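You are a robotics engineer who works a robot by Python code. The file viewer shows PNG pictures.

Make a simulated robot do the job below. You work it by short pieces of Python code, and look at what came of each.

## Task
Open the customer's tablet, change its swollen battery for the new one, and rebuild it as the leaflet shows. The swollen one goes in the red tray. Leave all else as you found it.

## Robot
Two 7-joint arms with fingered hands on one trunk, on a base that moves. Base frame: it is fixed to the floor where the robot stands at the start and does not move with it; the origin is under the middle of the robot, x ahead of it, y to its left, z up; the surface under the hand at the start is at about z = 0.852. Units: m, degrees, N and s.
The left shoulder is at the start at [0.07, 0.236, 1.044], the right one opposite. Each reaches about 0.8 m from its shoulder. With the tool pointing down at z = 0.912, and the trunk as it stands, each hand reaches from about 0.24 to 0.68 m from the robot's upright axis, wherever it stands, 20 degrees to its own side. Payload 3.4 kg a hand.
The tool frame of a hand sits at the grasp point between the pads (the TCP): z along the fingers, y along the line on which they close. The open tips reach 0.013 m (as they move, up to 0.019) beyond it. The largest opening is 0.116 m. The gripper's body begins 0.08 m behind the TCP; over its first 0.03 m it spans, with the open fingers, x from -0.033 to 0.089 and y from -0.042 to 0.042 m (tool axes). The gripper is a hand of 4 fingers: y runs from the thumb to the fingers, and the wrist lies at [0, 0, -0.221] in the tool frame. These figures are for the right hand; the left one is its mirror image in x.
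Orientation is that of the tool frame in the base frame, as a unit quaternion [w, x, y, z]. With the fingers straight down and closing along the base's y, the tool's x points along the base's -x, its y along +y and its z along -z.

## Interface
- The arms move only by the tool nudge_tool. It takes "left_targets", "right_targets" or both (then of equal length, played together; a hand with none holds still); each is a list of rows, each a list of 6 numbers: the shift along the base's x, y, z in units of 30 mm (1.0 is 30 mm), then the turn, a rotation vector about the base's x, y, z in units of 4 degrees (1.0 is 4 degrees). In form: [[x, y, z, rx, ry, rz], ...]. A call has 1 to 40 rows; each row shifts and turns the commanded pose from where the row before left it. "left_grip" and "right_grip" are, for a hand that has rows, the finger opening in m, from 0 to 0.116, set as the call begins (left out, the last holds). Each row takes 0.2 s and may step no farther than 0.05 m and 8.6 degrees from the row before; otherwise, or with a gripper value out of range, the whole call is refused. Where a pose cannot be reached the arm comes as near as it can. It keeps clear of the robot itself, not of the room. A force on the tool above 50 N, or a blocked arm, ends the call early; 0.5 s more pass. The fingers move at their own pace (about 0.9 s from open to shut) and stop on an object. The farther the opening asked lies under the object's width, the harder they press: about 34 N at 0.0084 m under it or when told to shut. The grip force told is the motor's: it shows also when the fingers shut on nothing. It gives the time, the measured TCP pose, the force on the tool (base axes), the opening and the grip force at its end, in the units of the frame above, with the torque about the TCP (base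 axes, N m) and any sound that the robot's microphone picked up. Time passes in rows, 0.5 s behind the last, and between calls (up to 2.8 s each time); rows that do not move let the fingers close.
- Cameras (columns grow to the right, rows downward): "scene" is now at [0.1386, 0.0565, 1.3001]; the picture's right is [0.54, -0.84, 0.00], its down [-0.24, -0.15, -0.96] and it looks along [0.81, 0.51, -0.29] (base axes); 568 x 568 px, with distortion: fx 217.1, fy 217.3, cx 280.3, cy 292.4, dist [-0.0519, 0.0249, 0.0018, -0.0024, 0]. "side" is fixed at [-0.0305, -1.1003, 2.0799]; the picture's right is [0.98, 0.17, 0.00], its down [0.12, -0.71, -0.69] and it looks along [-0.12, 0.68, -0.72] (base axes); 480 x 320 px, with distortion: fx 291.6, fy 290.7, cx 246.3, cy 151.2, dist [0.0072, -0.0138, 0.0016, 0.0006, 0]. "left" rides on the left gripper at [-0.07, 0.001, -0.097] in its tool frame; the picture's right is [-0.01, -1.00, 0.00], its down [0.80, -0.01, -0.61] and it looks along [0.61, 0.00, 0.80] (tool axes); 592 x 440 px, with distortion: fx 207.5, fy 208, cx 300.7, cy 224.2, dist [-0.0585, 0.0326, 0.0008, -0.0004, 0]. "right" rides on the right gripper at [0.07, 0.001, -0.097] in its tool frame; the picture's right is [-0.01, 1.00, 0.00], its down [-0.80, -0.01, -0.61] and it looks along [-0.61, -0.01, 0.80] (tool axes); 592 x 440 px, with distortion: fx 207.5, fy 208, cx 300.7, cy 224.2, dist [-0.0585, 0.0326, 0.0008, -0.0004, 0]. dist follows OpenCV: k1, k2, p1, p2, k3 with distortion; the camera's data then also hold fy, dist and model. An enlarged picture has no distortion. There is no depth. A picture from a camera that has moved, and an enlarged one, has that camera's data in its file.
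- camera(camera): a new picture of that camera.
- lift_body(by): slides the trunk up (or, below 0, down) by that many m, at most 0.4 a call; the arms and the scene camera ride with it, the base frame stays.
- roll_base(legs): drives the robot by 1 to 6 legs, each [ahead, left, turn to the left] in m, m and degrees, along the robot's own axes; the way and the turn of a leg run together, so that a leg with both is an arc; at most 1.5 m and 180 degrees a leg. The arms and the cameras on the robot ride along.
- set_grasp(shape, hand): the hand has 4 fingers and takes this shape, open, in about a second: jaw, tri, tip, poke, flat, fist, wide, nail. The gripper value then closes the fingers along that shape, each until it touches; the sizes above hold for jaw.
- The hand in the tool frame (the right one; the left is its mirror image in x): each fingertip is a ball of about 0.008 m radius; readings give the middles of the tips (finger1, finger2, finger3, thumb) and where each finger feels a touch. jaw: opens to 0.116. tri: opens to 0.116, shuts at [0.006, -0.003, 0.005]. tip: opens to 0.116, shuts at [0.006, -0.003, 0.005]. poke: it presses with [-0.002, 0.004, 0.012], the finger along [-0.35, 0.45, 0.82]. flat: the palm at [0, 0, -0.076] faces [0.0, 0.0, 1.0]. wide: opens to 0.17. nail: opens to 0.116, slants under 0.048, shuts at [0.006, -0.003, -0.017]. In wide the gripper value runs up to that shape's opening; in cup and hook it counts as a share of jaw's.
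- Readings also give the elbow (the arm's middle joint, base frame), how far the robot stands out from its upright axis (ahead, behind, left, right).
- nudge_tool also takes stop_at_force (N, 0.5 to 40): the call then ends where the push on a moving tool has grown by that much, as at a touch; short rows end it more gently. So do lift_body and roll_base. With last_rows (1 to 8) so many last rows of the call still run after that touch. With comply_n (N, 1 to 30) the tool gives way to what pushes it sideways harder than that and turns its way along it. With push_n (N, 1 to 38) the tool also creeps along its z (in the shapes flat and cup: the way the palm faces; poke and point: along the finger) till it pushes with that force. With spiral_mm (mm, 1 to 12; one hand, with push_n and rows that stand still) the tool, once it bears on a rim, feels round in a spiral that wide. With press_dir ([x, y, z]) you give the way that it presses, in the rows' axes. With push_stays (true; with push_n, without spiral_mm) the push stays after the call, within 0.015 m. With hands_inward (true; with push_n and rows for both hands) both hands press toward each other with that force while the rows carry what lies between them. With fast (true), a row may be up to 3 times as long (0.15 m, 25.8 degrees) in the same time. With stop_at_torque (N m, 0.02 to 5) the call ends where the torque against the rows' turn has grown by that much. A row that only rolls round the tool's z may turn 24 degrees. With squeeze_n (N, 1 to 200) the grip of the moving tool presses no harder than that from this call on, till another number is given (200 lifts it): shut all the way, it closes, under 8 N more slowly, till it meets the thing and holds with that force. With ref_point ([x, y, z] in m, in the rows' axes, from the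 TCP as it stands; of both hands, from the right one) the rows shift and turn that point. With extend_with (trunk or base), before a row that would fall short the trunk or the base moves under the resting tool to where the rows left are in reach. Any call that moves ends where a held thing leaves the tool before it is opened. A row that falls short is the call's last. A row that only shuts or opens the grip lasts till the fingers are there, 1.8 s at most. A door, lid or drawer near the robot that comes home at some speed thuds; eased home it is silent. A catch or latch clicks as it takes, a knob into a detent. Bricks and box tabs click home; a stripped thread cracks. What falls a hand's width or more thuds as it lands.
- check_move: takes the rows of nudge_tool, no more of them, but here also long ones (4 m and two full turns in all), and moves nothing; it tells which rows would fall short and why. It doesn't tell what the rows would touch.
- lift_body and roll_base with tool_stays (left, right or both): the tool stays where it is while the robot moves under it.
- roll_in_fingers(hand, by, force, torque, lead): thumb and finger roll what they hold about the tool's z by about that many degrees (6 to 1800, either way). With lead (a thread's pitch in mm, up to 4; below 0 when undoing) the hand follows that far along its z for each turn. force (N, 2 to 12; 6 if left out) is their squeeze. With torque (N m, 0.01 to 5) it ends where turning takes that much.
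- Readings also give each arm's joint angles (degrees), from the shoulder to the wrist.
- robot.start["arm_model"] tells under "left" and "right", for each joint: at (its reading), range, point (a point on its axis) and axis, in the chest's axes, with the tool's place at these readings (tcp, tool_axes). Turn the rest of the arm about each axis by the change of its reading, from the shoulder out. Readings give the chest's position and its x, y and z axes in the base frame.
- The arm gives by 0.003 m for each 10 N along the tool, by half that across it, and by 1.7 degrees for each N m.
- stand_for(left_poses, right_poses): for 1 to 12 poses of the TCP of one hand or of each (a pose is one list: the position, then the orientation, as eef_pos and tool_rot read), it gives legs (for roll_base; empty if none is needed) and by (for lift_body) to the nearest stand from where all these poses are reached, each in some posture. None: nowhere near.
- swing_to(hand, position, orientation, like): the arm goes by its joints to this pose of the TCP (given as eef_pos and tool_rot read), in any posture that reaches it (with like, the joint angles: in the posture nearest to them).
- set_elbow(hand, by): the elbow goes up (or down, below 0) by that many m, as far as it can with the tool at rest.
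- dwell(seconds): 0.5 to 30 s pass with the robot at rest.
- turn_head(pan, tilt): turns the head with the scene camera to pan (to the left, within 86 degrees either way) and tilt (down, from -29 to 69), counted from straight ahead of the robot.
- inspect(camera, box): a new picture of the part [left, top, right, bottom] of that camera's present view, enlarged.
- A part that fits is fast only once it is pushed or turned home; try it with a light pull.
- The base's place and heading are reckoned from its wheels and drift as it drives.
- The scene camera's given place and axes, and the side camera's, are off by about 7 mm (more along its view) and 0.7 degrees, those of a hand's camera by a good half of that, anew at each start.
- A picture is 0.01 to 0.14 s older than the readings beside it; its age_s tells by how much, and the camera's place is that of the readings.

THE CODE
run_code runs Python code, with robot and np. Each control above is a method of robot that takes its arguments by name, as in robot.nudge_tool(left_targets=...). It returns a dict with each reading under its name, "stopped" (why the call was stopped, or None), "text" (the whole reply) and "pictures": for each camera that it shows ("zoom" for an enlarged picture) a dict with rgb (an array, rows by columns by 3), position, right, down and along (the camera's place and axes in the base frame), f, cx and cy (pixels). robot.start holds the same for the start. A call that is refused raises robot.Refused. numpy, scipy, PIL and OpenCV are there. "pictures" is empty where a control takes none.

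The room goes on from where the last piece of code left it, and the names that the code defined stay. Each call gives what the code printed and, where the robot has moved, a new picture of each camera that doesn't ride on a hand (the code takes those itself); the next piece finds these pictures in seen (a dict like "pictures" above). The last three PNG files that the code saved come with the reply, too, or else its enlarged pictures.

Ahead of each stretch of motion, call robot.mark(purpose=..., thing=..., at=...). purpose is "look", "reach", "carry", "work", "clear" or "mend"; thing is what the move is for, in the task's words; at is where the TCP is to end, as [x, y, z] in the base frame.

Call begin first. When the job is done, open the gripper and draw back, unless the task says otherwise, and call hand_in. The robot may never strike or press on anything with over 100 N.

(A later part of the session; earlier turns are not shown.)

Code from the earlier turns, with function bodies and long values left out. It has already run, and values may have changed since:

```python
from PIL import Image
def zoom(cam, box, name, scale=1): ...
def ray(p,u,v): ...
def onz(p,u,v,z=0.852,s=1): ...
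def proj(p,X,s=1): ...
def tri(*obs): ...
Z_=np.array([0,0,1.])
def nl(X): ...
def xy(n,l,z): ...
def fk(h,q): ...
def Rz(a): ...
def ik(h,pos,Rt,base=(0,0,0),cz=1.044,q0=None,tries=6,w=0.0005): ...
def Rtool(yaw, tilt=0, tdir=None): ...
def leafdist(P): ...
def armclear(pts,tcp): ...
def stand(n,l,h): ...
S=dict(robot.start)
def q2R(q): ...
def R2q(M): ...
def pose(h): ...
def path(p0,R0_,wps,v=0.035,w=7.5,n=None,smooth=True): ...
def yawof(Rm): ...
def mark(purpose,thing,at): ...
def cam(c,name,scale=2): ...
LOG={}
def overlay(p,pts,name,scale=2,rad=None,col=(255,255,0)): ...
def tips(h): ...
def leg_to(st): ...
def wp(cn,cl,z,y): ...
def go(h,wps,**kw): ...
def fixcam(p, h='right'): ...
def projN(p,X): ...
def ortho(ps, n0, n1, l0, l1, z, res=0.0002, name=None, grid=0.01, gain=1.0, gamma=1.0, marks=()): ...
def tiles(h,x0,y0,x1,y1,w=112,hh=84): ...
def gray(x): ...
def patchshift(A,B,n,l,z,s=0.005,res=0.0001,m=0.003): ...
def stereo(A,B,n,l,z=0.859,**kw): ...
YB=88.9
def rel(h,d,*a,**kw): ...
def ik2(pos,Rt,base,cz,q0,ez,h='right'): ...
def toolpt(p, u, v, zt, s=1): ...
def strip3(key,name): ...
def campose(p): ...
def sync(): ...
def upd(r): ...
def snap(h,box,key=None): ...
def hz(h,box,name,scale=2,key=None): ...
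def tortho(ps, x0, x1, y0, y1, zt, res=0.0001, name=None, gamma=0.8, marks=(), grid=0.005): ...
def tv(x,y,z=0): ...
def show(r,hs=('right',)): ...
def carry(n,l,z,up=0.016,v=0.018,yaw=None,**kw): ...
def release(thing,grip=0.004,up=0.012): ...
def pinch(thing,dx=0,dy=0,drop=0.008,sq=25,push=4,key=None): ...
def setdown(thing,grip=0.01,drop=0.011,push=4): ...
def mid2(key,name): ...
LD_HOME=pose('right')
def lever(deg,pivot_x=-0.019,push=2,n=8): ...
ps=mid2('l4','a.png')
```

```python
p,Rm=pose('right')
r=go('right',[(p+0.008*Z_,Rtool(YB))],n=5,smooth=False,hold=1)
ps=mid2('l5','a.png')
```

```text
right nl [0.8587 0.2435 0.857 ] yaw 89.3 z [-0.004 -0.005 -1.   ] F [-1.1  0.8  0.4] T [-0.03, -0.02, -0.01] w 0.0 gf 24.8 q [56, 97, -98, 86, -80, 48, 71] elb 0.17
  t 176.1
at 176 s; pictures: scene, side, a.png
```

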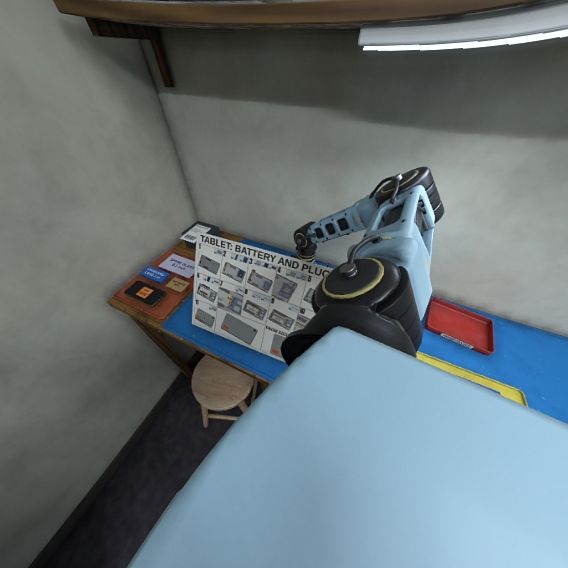

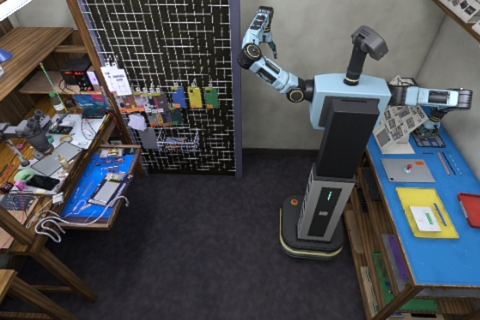

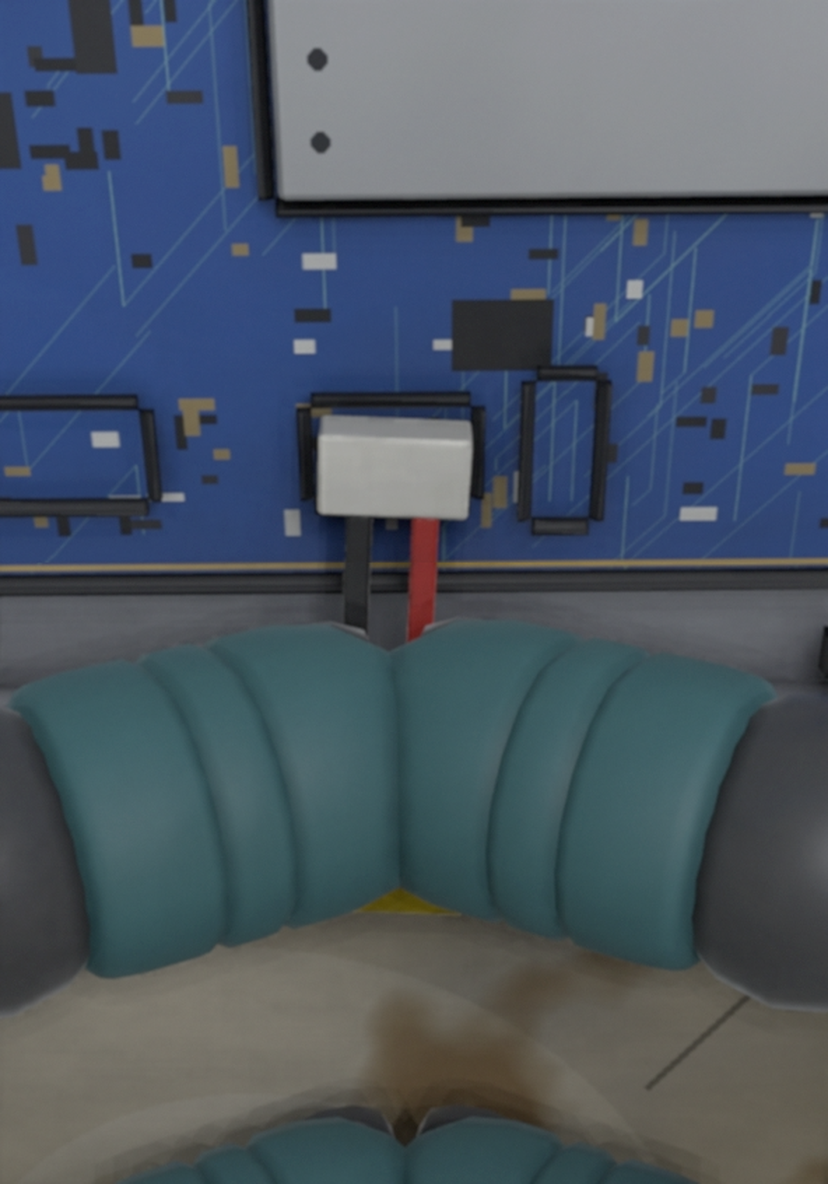

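```python
mark('mend','the battery lead',LD_HOME[0])
r=rel('right',tv(-0.0005,-0.0003,-0.002),1,grip=0.0035,hold=1)
pinch('the lead',0.0,0.0,0.008,sq=25)
ps=mid2('l6','a.png')
r=rel('right',[0,0,0.009],6,hold=1);print(S['right_fingertips'])
ps=mid2('l7','b.png')
```

```text
right nl [0.8584 0.246  0.8559] yaw 89.4 z [-0.003 -0.003 -1.   ] F [-0.1 -0.2  1.2] T [0.01, -0.01, 0.02] w 0.0032 gf 0.0 q [56, 97, -98, 85, -80, 48, 71] elb 0.17
  t 177.0 
right nl [0.8593 0.2445 0.8502] yaw 89.3 z [-0.002 -0.003 -1.   ] F [ 0.2  0.1 -1. ] T [-0.03, 0.02, 0.01] w 0.0031 gf 0.1 q [55, 96, -99, 85, -80, 47, 71] elb 0.17
  t 178.6 stopped in row 5 (right hand): the force on the tool changed by as much as was asked
right nl [0.8578 0.2462 0.8496] yaw 89.2 z [-0.003  0.001 -1.   ] F [-0.1 -1.   3.3] T [0.06, 0.04, -0.03] w 0.0029 gf 0.0 q [55, 96, -99, 85, -80, 47, 71] elb 0.17
  t 179.3 right_mean force: [0.15, -0.42, 1.95] | right_touch: [-, [-0.0188, 0.0053, -0.0094], [-0.0189, -0.0061, -0.0087], -]
right nl [0.8592 0.2459 0.8495] yaw 89.4 z [-0.005 -0.002 -1.   ] F [0.6 1.8 0.5] T [-0.03, -0.03, 0.05] w 0.0 gf 12.0 q [55, 96, -99, 85, -80, 47, 71] elb 0.17
  t 180.9 right_mean force: [-0.13, 0.28, 2.97] | heard: snap
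[[0.0189, 0.0058, -0.0177], [-0.0187, 0.0045, -0.0179], [-0.0189, -0.0063, -0.0178], [0.0188, -0.0051, -0.0183]]
right nl [0.8619 0.2448 0.8557] yaw 89.2 z [-0.003 -0.003 -1.   ] F [-0.6 -1.2 -3.4] T [0.02, -0.04, 0.01] w 0.0 gf 25.1 q [55, 97, -98, 85, -80, 48, 71] elb 0.17
  t 182.8 
[[0.0185, 0.0054, -0.0163], [-0.0188, 0.0048, -0.0188], [-0.0191, -0.0048, -0.0196], [0.0191, -0.0044, -0.0191]]
at 183 s; pictures: scene, side, a.png, b.png
```

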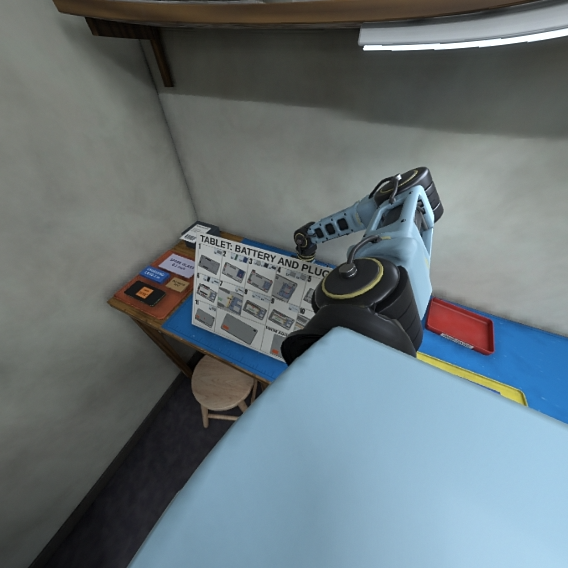

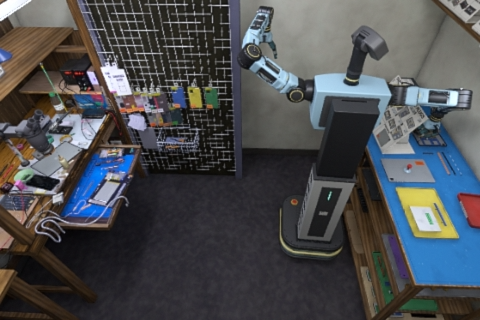

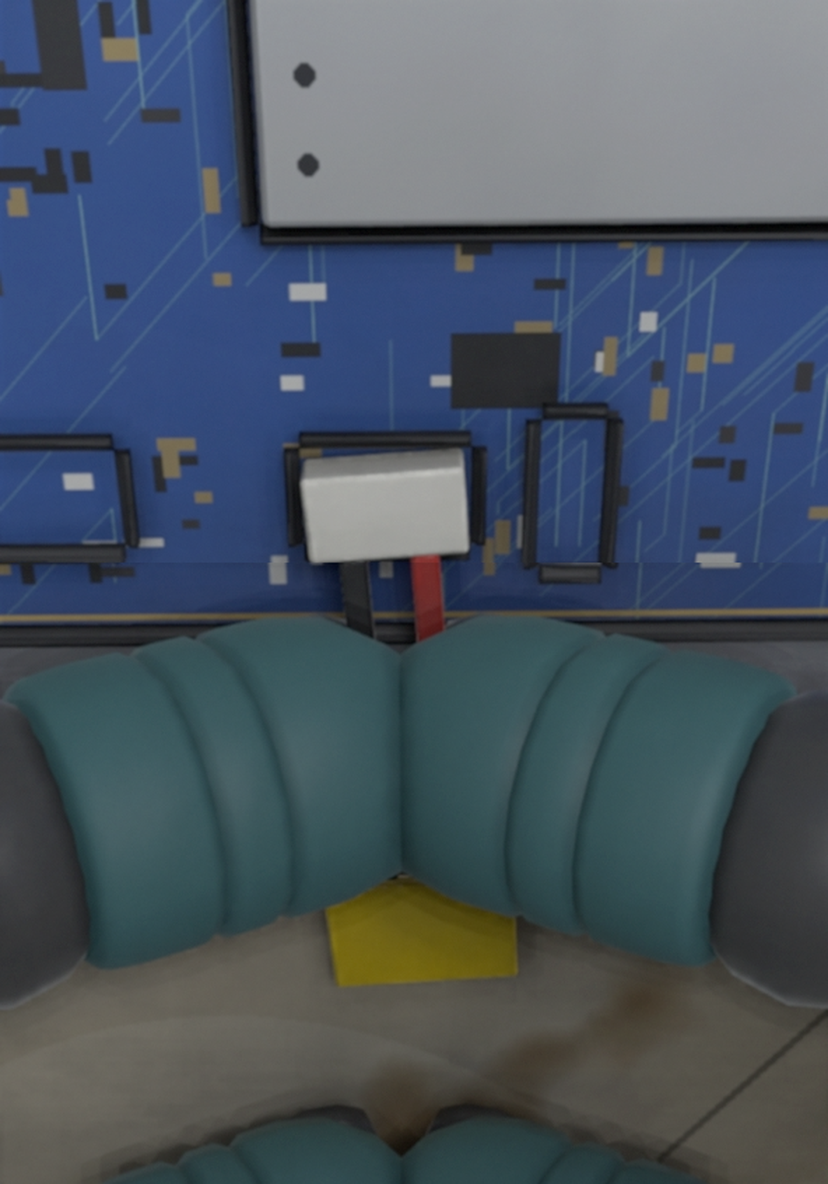

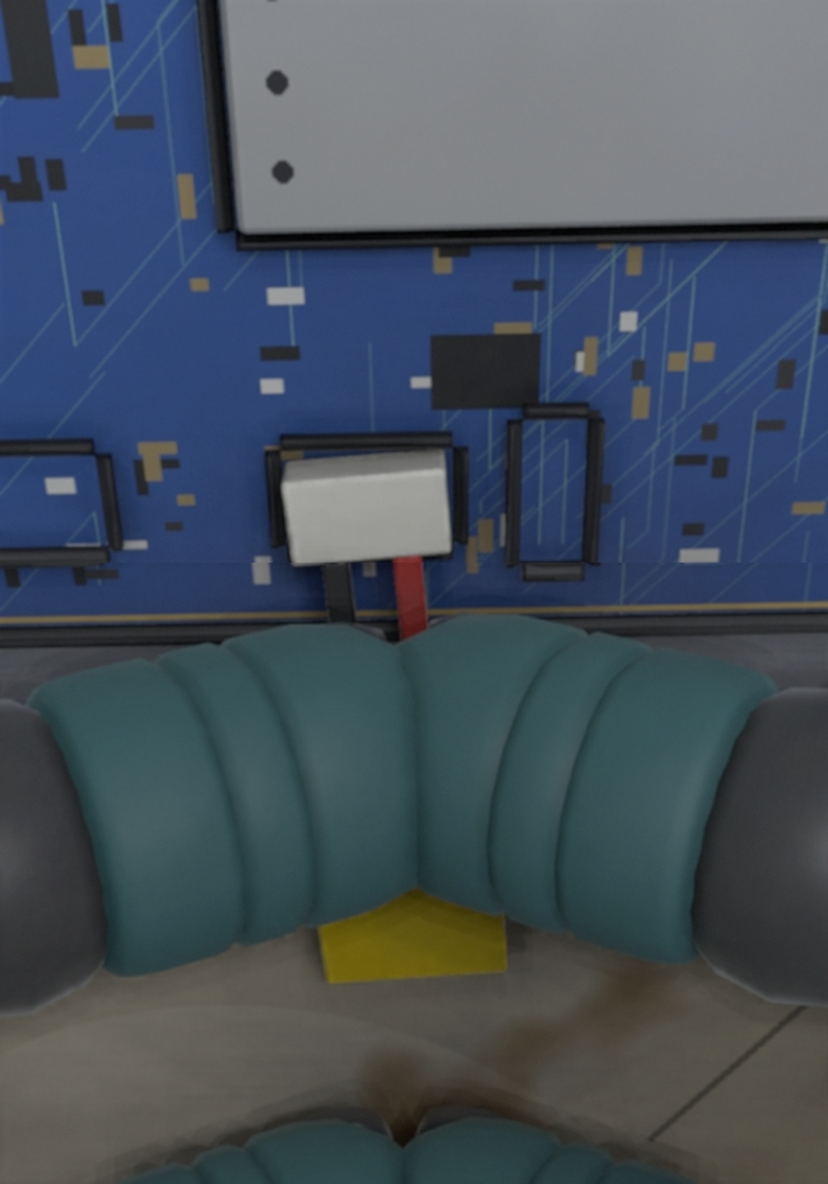

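```python
r=rel('right',[0,0,-0.0075],6,hold=1)
r=upd(robot.nudge_tool(right_targets=[[0]*6]*2,right_grip=0.0035));show(r)
Rm=pose('right')[1];ax=np.cross(Rm[:,0],Z_)
r=rel('right',tv(0.002,-0.0003,0.002),2,rot=ax*-1.5,hold=1)
ps=mid2('l8','a.png')
_=tortho(ps,-0.005,0.045,-0.02,0.02,pose('right')[0][2]-0.8608-0.0005,0.00005,'b.png')
```

```text
right nl [0.8583 0.245  0.8489] yaw 89.3 z [-0.003 -0.001 -1.   ] F [ 0.3 -1.6 -0.5] T [-0.02, 0.02, -0.02] w 0.0 gf 25.2 q [55, 96, -98, 85, -80, 47, 71] elb 0.17
  t 184.3 
right nl [0.858  0.2454 0.8493] yaw 89.3 z [-0.002 -0.002 -1.   ] F [0.1 0.8 2. ] T [-0.01, -0.01, -0.01] w 0.0037 gf 0.2 q [55, 96, -98, 85, -80, 47, 71] elb 0.17
  t 185.3 right_mean force: [-0.27, -0.1, -0.01] | right_touch: [-, [-0.0202, 0.0063, -0.0085], [-0.0207, -0.0058, -0.0088], [0.0141, -0.0054, -0.0084]]
right nl [0.8588 0.2431 0.8514] yaw 89.2 z [-0.004  0.023 -1.   ] F [-1.   1.3 -0.7] T [0.0, 0.02, -0.02] w 0.0036 gf 0.0 q [54, 97, -99, 86, -79, 45, 70] elb 0.17
  t 186.2
at 186 s; pictures: scene, side, a.png, b.png
```

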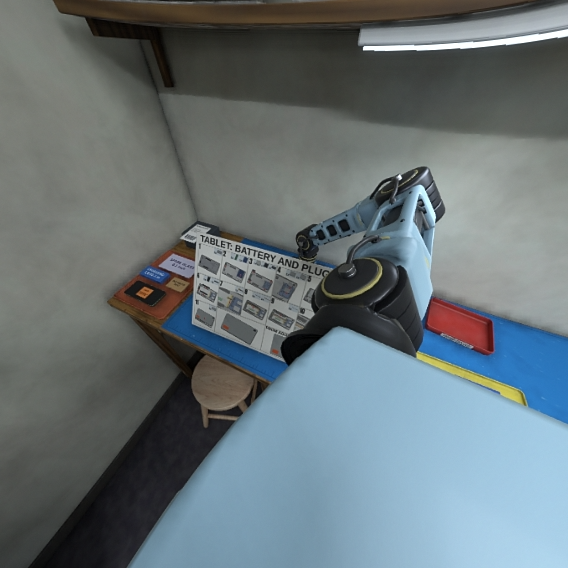

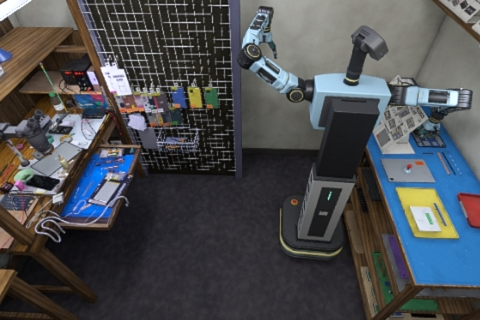

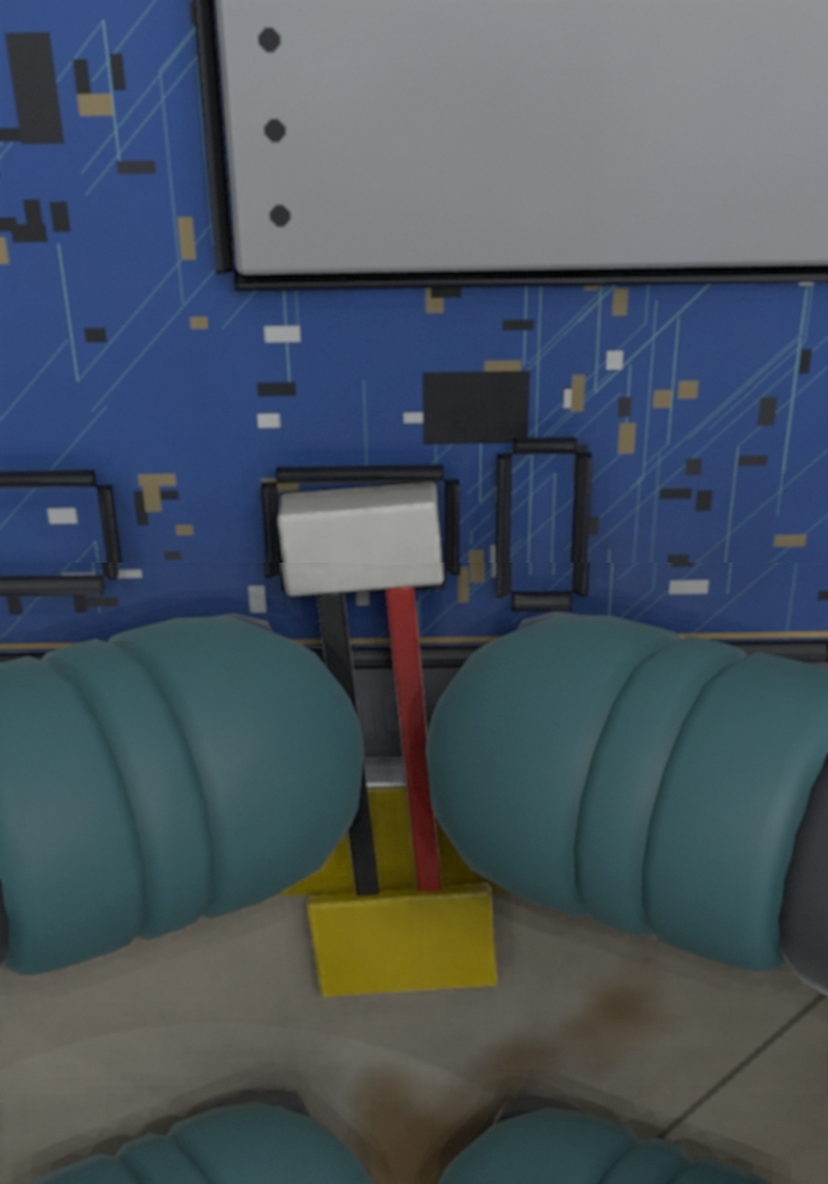

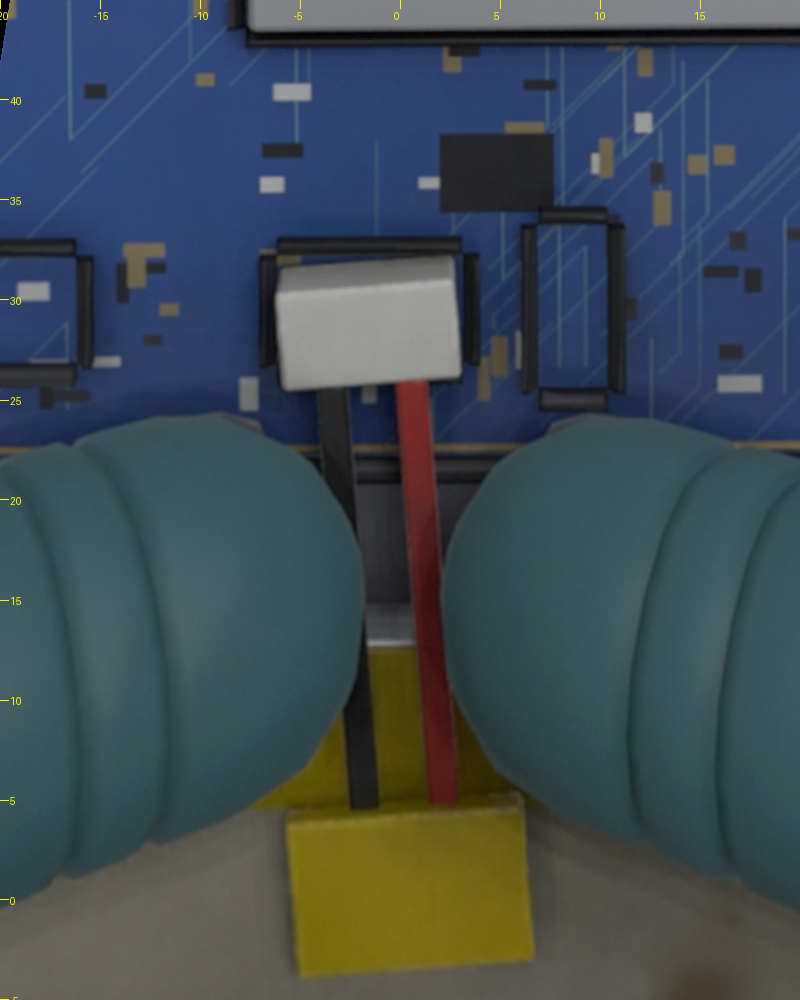

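```python
mark('work','the battery lead',LD_HOME[0]+0.002*Z_)
r=rel('right',tv(0,-0.0008,-0.005),4,stop_at_force=2)
r=upd(robot.nudge_tool(right_targets=[[0]*6]*3,push_n=3));show(r)
r=upd(robot.nudge_tool(right_targets=[[0]*6]*3,right_grip=0.0,squeeze_n=200,push_n=3));show(r);print(S['right_fingertips'])
ps=mid2('l9','a.png')
if 'pop' not in r['text']: r=lever(4.5)
ps=mid2('l10','b.png')
```

```text
right nl [0.8596 0.2439 0.8514] yaw 89.3 z [-0.005  0.026 -1.   ] F [-0.2 -0.7  0.7] T [0.0, 0.0, 0.03] w 0.0038 gf 0.0 q [54, 97, -99, 85, -78, 45, 69] elb 0.17
  t 187.6 right_touch: [-, -, [-0.0133, -0.0068, -0.0093], -] | stopped in row 4 (right hand): the force on the tool changed by as much as was asked
right nl [0.8593 0.2442 0.8512] yaw 89.3 z [-0.004  0.027 -1.   ] F [ 0.6 -0.1  2.6] T [0.01, -0.01, -0.05] w 0.0038 gf 0.1 q [54, 97, -99, 85, -78, 44, 70] elb 0.17
  t 188.7 right_mean force: [0.54, -0.36, 2.16] | right_touch: [-, [-0.0145, 0.0069, -0.0094], [-0.0139, -0.0061, -0.0089], -]
right nl [0.8595 0.2438 0.8512] yaw 89.3 z [-0.005  0.024 -1.   ] F [ 0.7 -1.3  1.8] T [-0.04, 0.04, -0.01] w 0.0 gf 10.9 q [54, 97, -99, 85, -78, 45, 69] elb 0.17
  t 190.0 right_mean force: [1.23, 0.1, 3.16]
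[[0.0186, 0.0063, -0.018], [-0.0188, 0.0063, -0.0176], [-0.0195, -0.0042, -0.0184], [0.0186, -0.0062, -0.0179]]
right nl [0.8582 0.2422 0.85  ] yaw 89.0 z [-0.002 -0.053 -0.999] F [0.1 0.7 2.1] T [0.07, 0.01, 0.04] w 0.0 gf 30.4 q [54, 95, -97, 83, -81, 50, 72] elb 0.16
  t 192.4 heard: pop
at 192 s; pictures: scene, side, a.png, b.png
```

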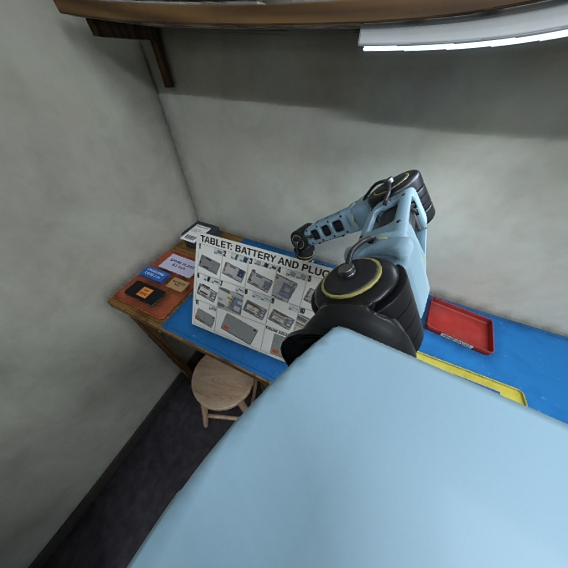

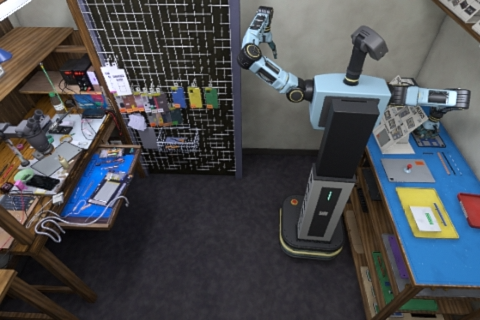

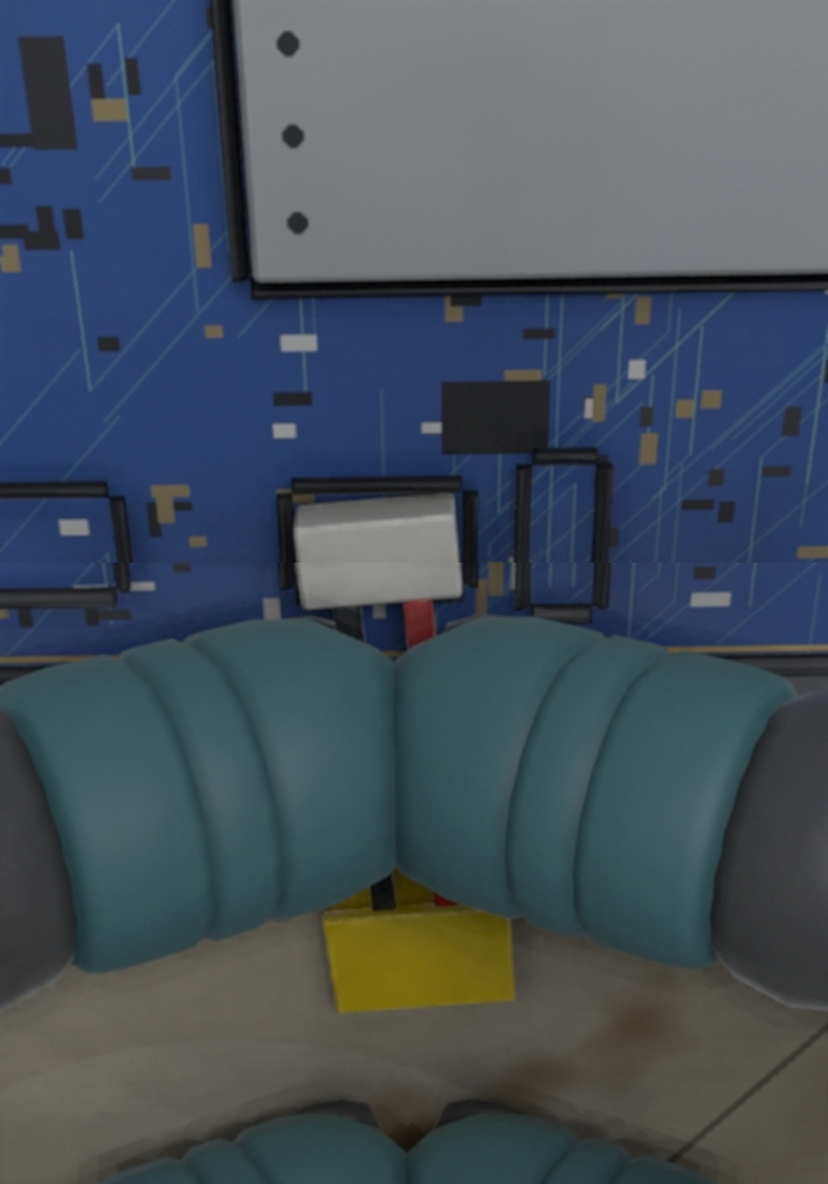

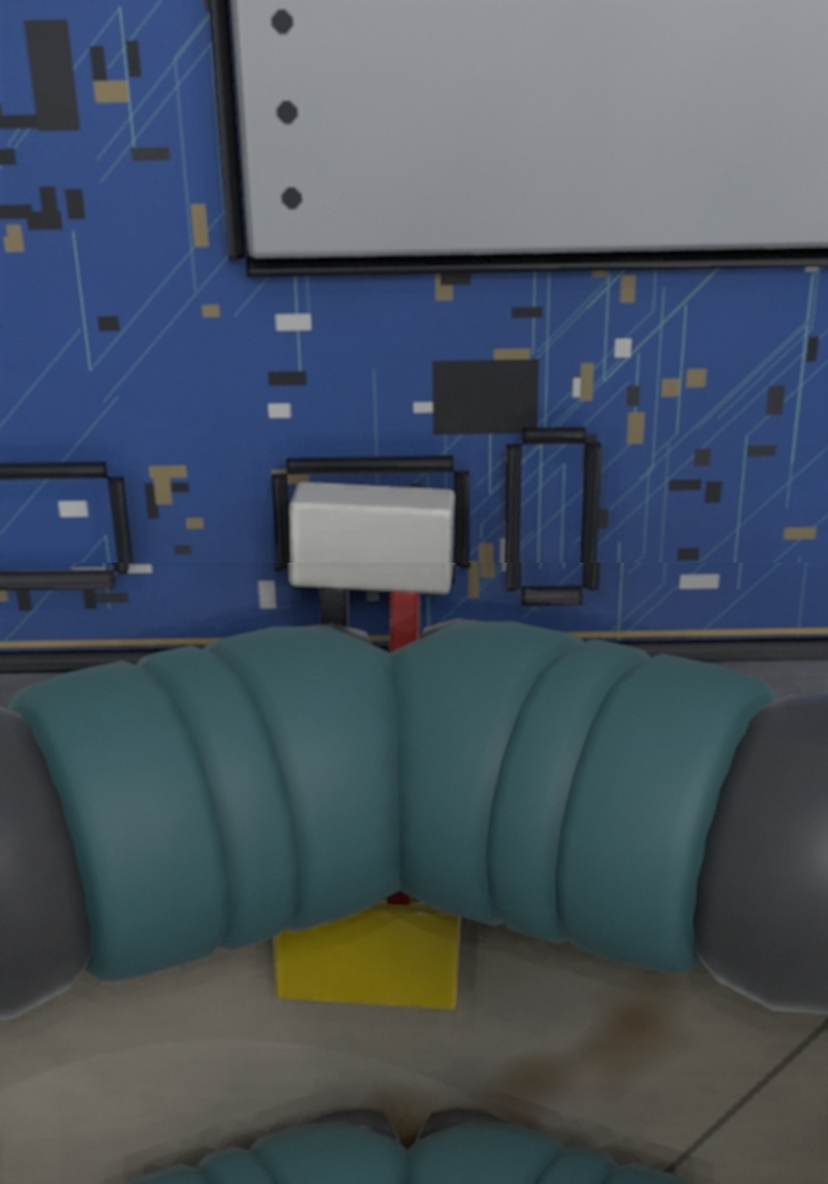

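```python
mark('mend','the battery lead',LD_HOME[0])
Rm=pose('right')[1];ax=np.cross(Rm[:,0],Z_)
r=rel('right',tv(-0.0005,-0.0008,0.004),3,rot=ax*-4.0,grip=0.0035,hold=1)
r=rel('right',[0,0,-0.007],6,stop_at_force=1.5)
ps=mid2('l11','a.png')
r=upd(robot.nudge_tool(right_targets=[[0]*6],right_grip=0.0,squeeze_n=200));show(r);print(S['right_fingertips'])
ps=mid2('l12','b.png')
```

```text
right nl [0.861  0.2421 0.8538] yaw 89.1 z [-0.005  0.012 -1.   ] F [-0.5  0.9  0.3] T [-0.02, 0.02, -0.02] w 0.0037 gf 0.0 q [54, 97, -98, 85, -79, 46, 70] elb 0.17
  t 193.5 
right nl [0.8621 0.2419 0.8496] yaw 89.1 z [-0.003  0.013 -1.   ] F [0.1 1.  0. ] T [0.0, -0.01, -0.02] w 0.004 gf 0.1 q [54, 97, -98, 85, -79, 45, 70] elb 0.17
  t 195.0 right_touch: [-, -, [-0.0141, -0.0063, -0.0091], -] | stopped in row 5 (right hand): the force on the tool changed by as much as was asked
right nl [0.862  0.2422 0.8496] yaw 89.1 z [-0.003  0.012 -1.   ] F [ 0.8 -0.1  1.7] T [-0.03, -0.02, 0.01] w 0.0001 gf 7.3 q [54, 97, -98, 85, -79, 45, 70] elb 0.17
  t 195.9 right_mean force: [-0.37, -0.04, 0.82]
[[0.0191, 0.0058, -0.0184], [-0.0192, 0.0058, -0.0176], [-0.0193, -0.0059, -0.0189], [0.0182, -0.006, -0.0173]]
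at 196 s; pictures: scene, side, a.png, b.png
```

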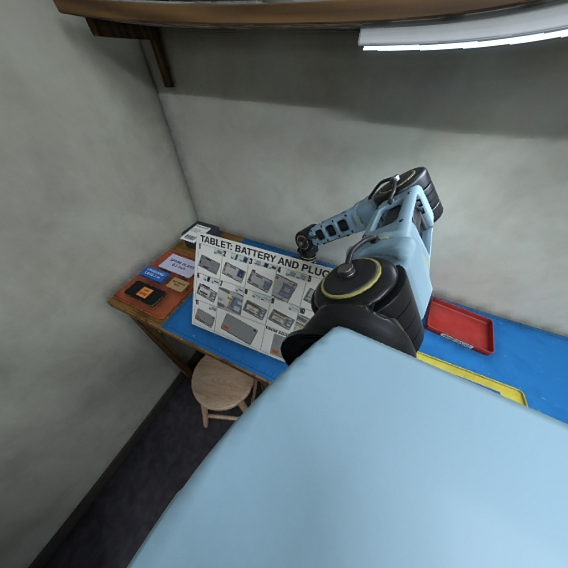

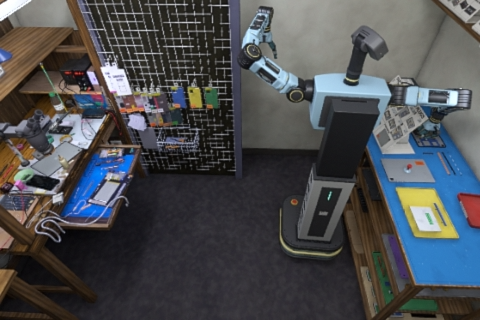

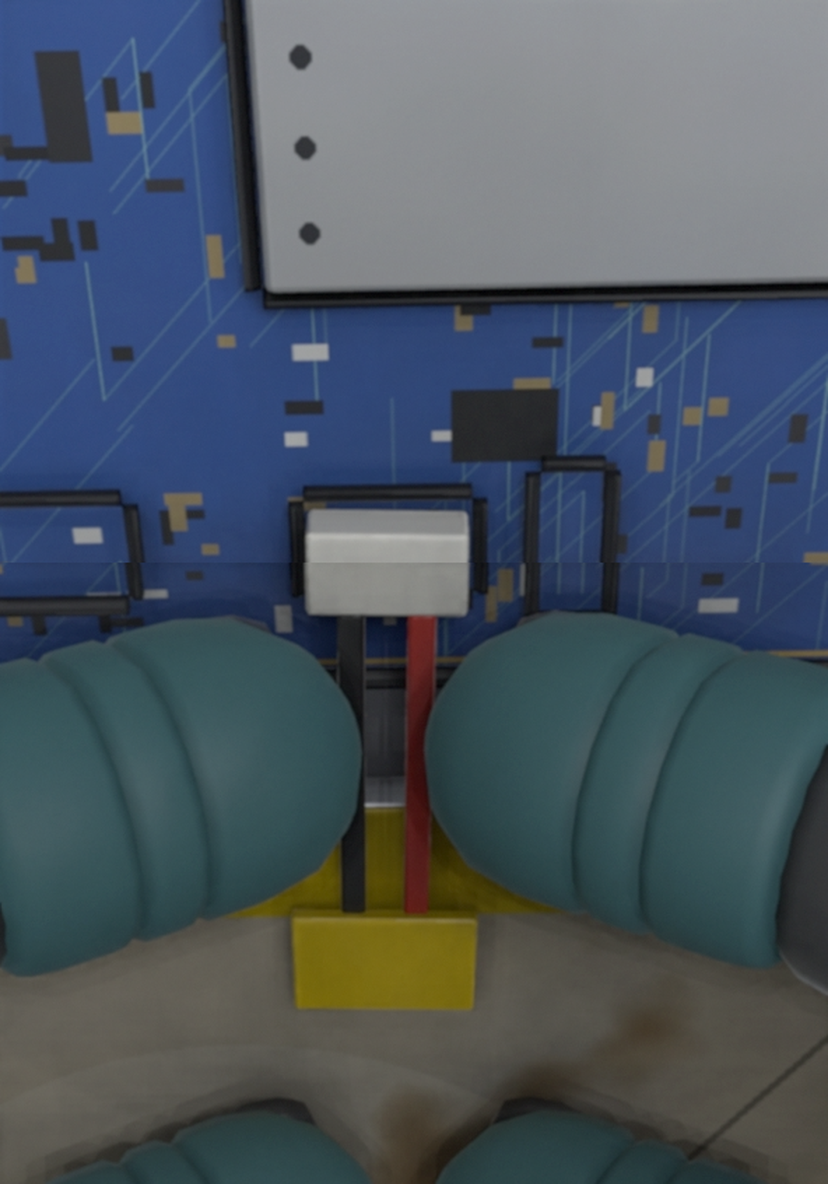

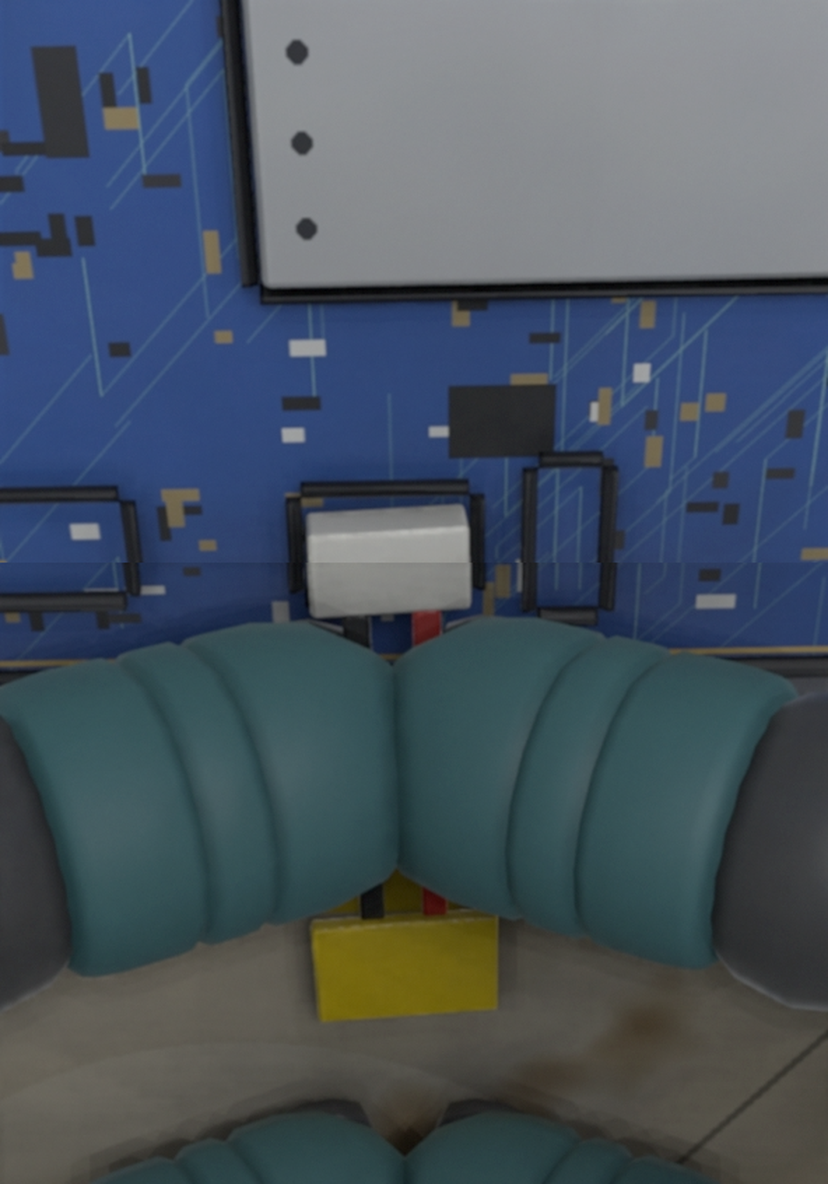

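```python
mark('work','the battery lead',pose('right')[0]+0.009*Z_)
r=rel('right',[0,0,0.009],6,hold=1);print(S['right_fingertips'])
ps=mid2('l13','a.png')
```

```text
right nl [0.8607 0.2426 0.8578] yaw 89.1 z [-0.004  0.013 -1.   ] F [ 0.2 -0.   0.2] T [0.0, -0.01, 0.0] w 0.0001 gf 23.8 q [54, 98, -97, 86, -79, 47, 70] elb 0.17
  t 197.9 
[[0.0182, 0.0038, -0.0181], [-0.0188, 0.0053, -0.0186], [-0.019, -0.0051, -0.0178], [0.0194, -0.0052, -0.019]]
at 198 s; pictures: scene, side, a.png
```

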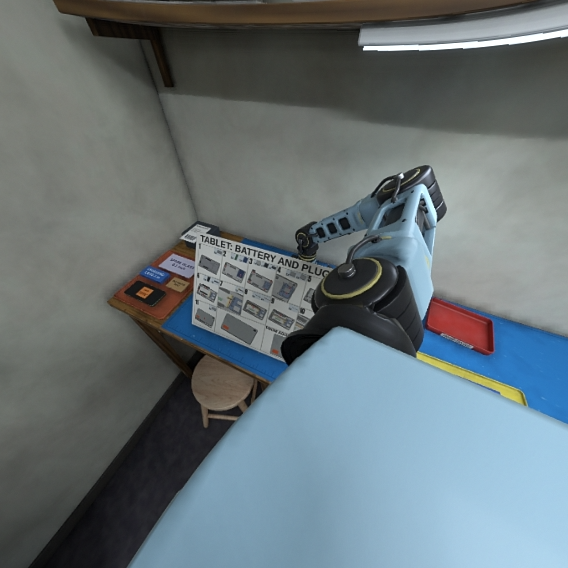

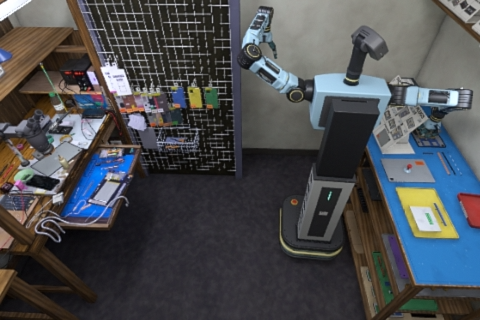

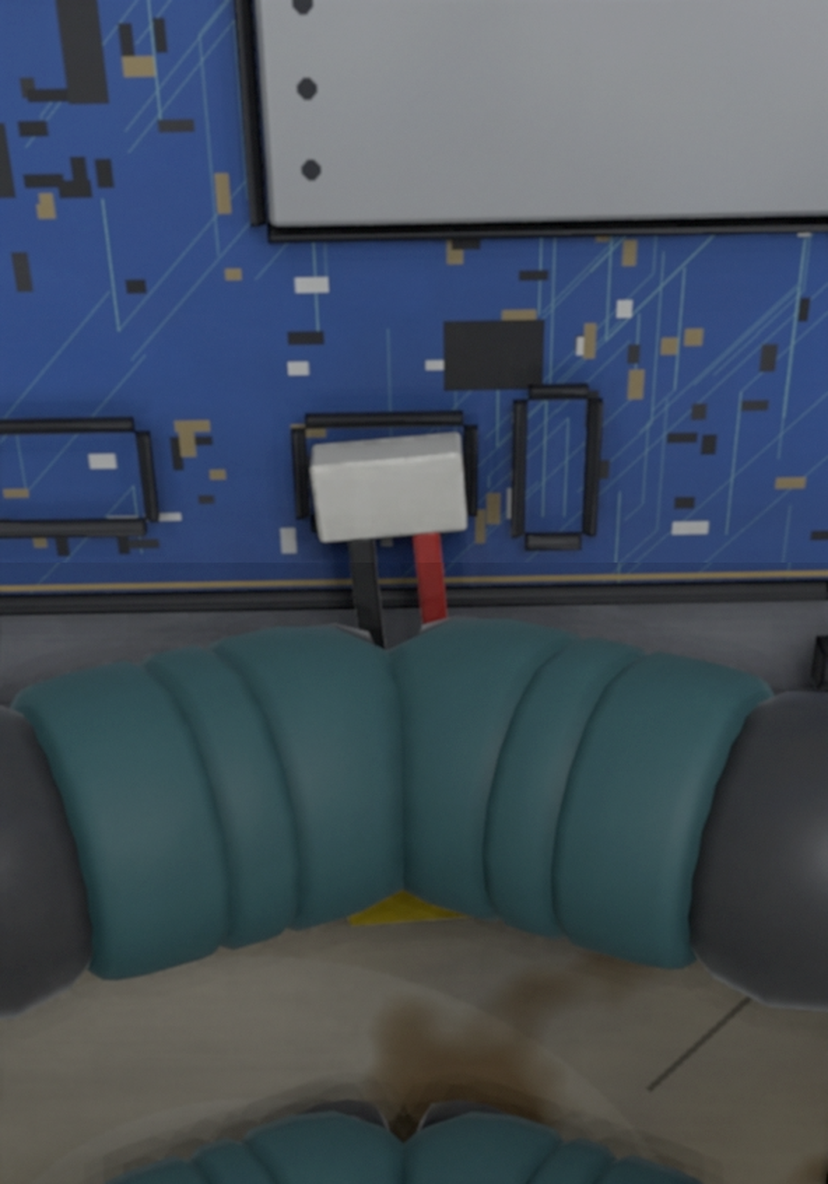

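```python
mark('mend','the battery lead',pose('right')[0]+tv(-0.0195,0,-0.008))
r=rel('right',tv(-0.0195,0.0012,-0.003),3,grip=0.006,hold=1)
ps=mid2('l14','a.png')
_=tortho(ps,0.005,0.06,-0.02,0.02,pose('right')[0][2]-0.8608,0.00005,'b.png')
```

```text
right nl [0.8585 0.2631 0.8563] yaw 89.1 z [-0.004  0.012 -1.   ] F [-0.8  0.9 -0.3] T [-0.02, -0.01, 0.01] w 0.0055 gf 0.0 q [54, 95, -96, 84, -80, 48, 71] elb 0.16
  t 199.0
at 199 s; pictures: scene, side, a.png, b.png
```

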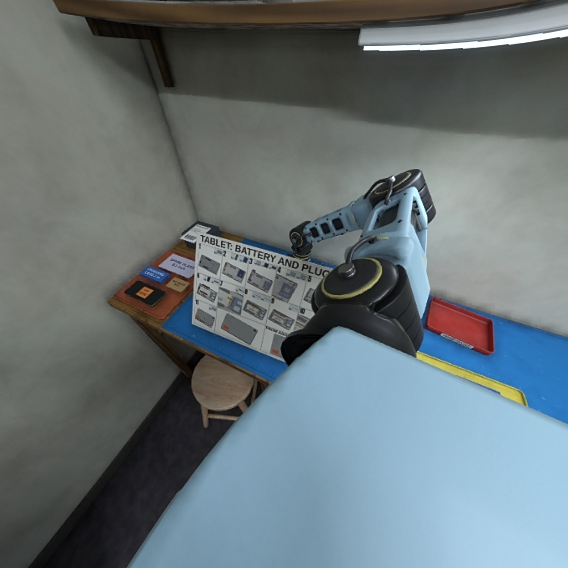

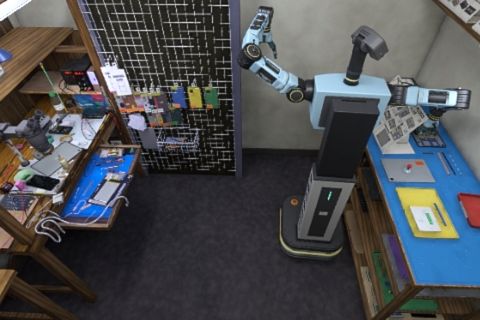

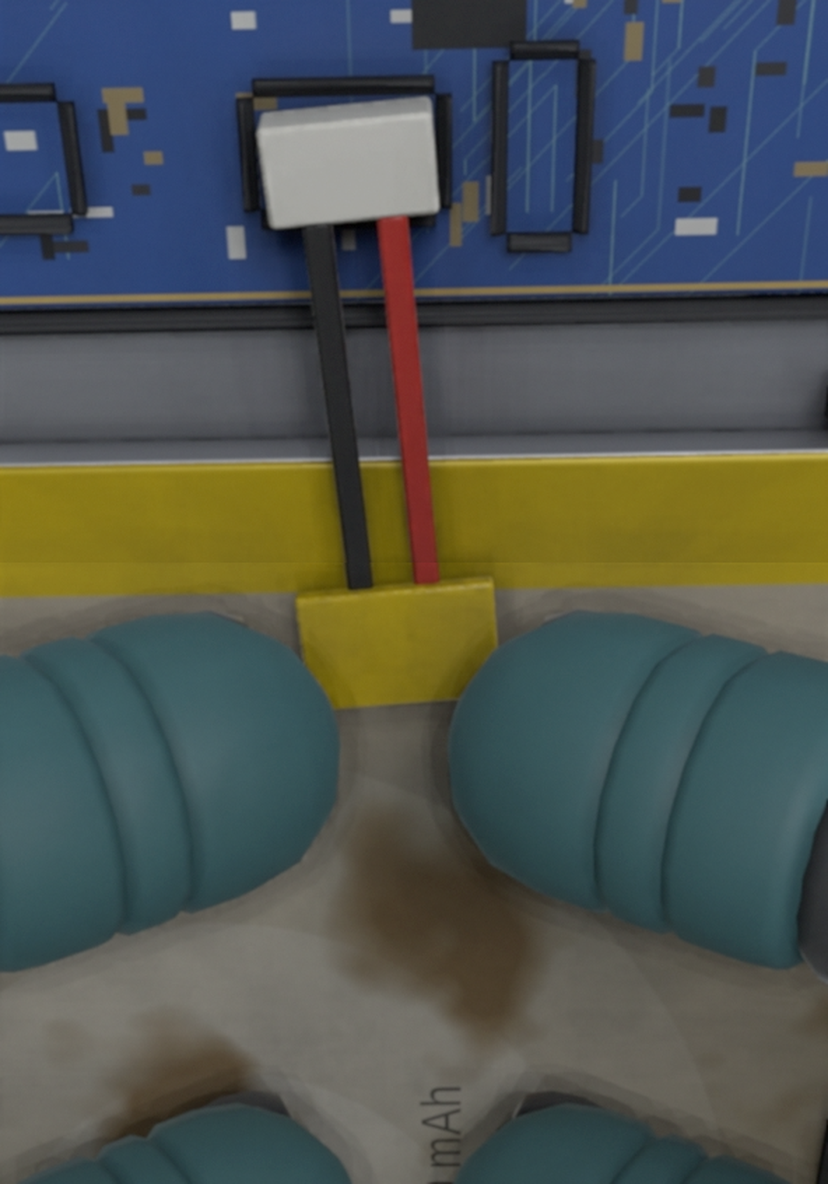

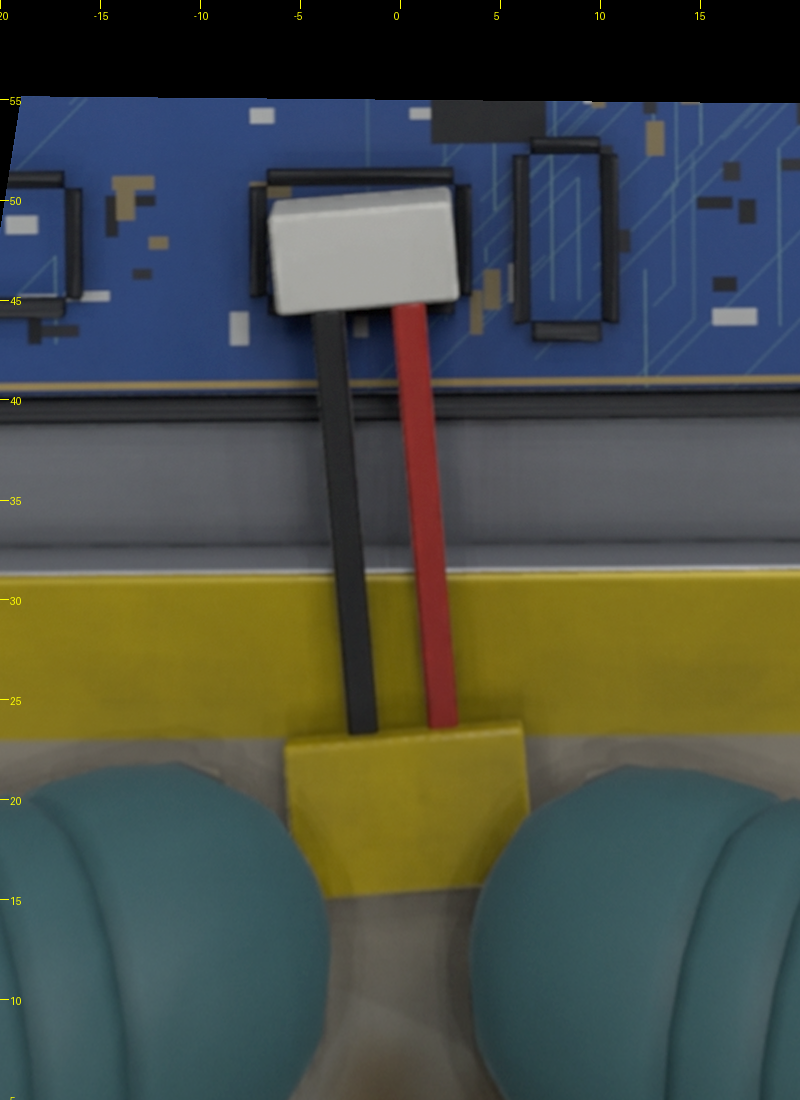

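```python
r=rel('right',tv(0.0003,0.0,-0.009),6,stop_at_force=1.5)
r=upd(robot.nudge_tool(right_targets=[[0]*6]*3,push_n=2));show(r)
r=upd(robot.nudge_tool(right_targets=[[0]*6]*5,right_grip=0.0,squeeze_n=12,push_n=2));show(r);print(S['right_fingertips'])
ps=mid2('l15','a.png')
r=rel('right',[0,0,0.004],3,hold=1)
ps=mid2('l16','b.png')
```

```text
right nl [0.8594 0.2623 0.8508] yaw 89.1 z [-0.006  0.011 -1.   ] F [-0.4  0.2  0.1] T [-0.01, 0.0, 0.01] w 0.006 gf 0.0 q [54, 94, -96, 83, -79, 47, 71] elb 0.16
  t 200.8 stopped in row 6 (right hand): the force on the tool changed by as much as was asked
right nl [0.859  0.2626 0.8504] yaw 89.1 z [-0.005  0.011 -1.   ] F [ 0.8 -0.4  3.1] T [-0.05, 0.03, 0.01] w 0.0061 gf 0.1 q [54, 94, -96, 83, -79, 47, 71] elb 0.16
  t 201.6 right_mean force: [0.44, -0.05, 1.05] | right_touch: [[0.0234, 0.0077, -0.0092], -, [-0.0135, -0.0078, -0.0079], [0.0233, -0.0079, -0.009]]
right nl [0.8591 0.2622 0.8506] yaw 89.2 z [-0.006  0.011 -1.   ] F [1.  0.6 2. ] T [-0.04, 0.02, 0.03] w 0.0009 gf 12.0 q [54, 94, -96, 83, -79, 47, 71] elb 0.16
  t 202.8 right_mean force: [0.64, 0.52, 2.89] | right_touch: [[0.0165, 0.0062, -0.0091], -, -, [0.0214, -0.0061, -0.0087]]
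[[0.0189, 0.0088, -0.0171], [-0.0193, 0.0061, -0.0189], [-0.0188, -0.0061, -0.0187], [0.0193, -0.0086, -0.0174]]
right nl [0.8593 0.2619 0.8535] yaw 89.1 z [-0.004  0.013 -1.   ] F [ 0.8  0.5 -0.4] T [0.0, 0.03, 0.03] w 0.0008 gf 12.4 q [54, 94, -96, 83, -79, 48, 71] elb 0.16
  t 203.7 right_touch: [[0.0176, 0.0059, -0.0086], -, -, [0.0194, -0.0057, -0.0085]]
at 204 s; pictures: scene, side, a.png, b.png
```

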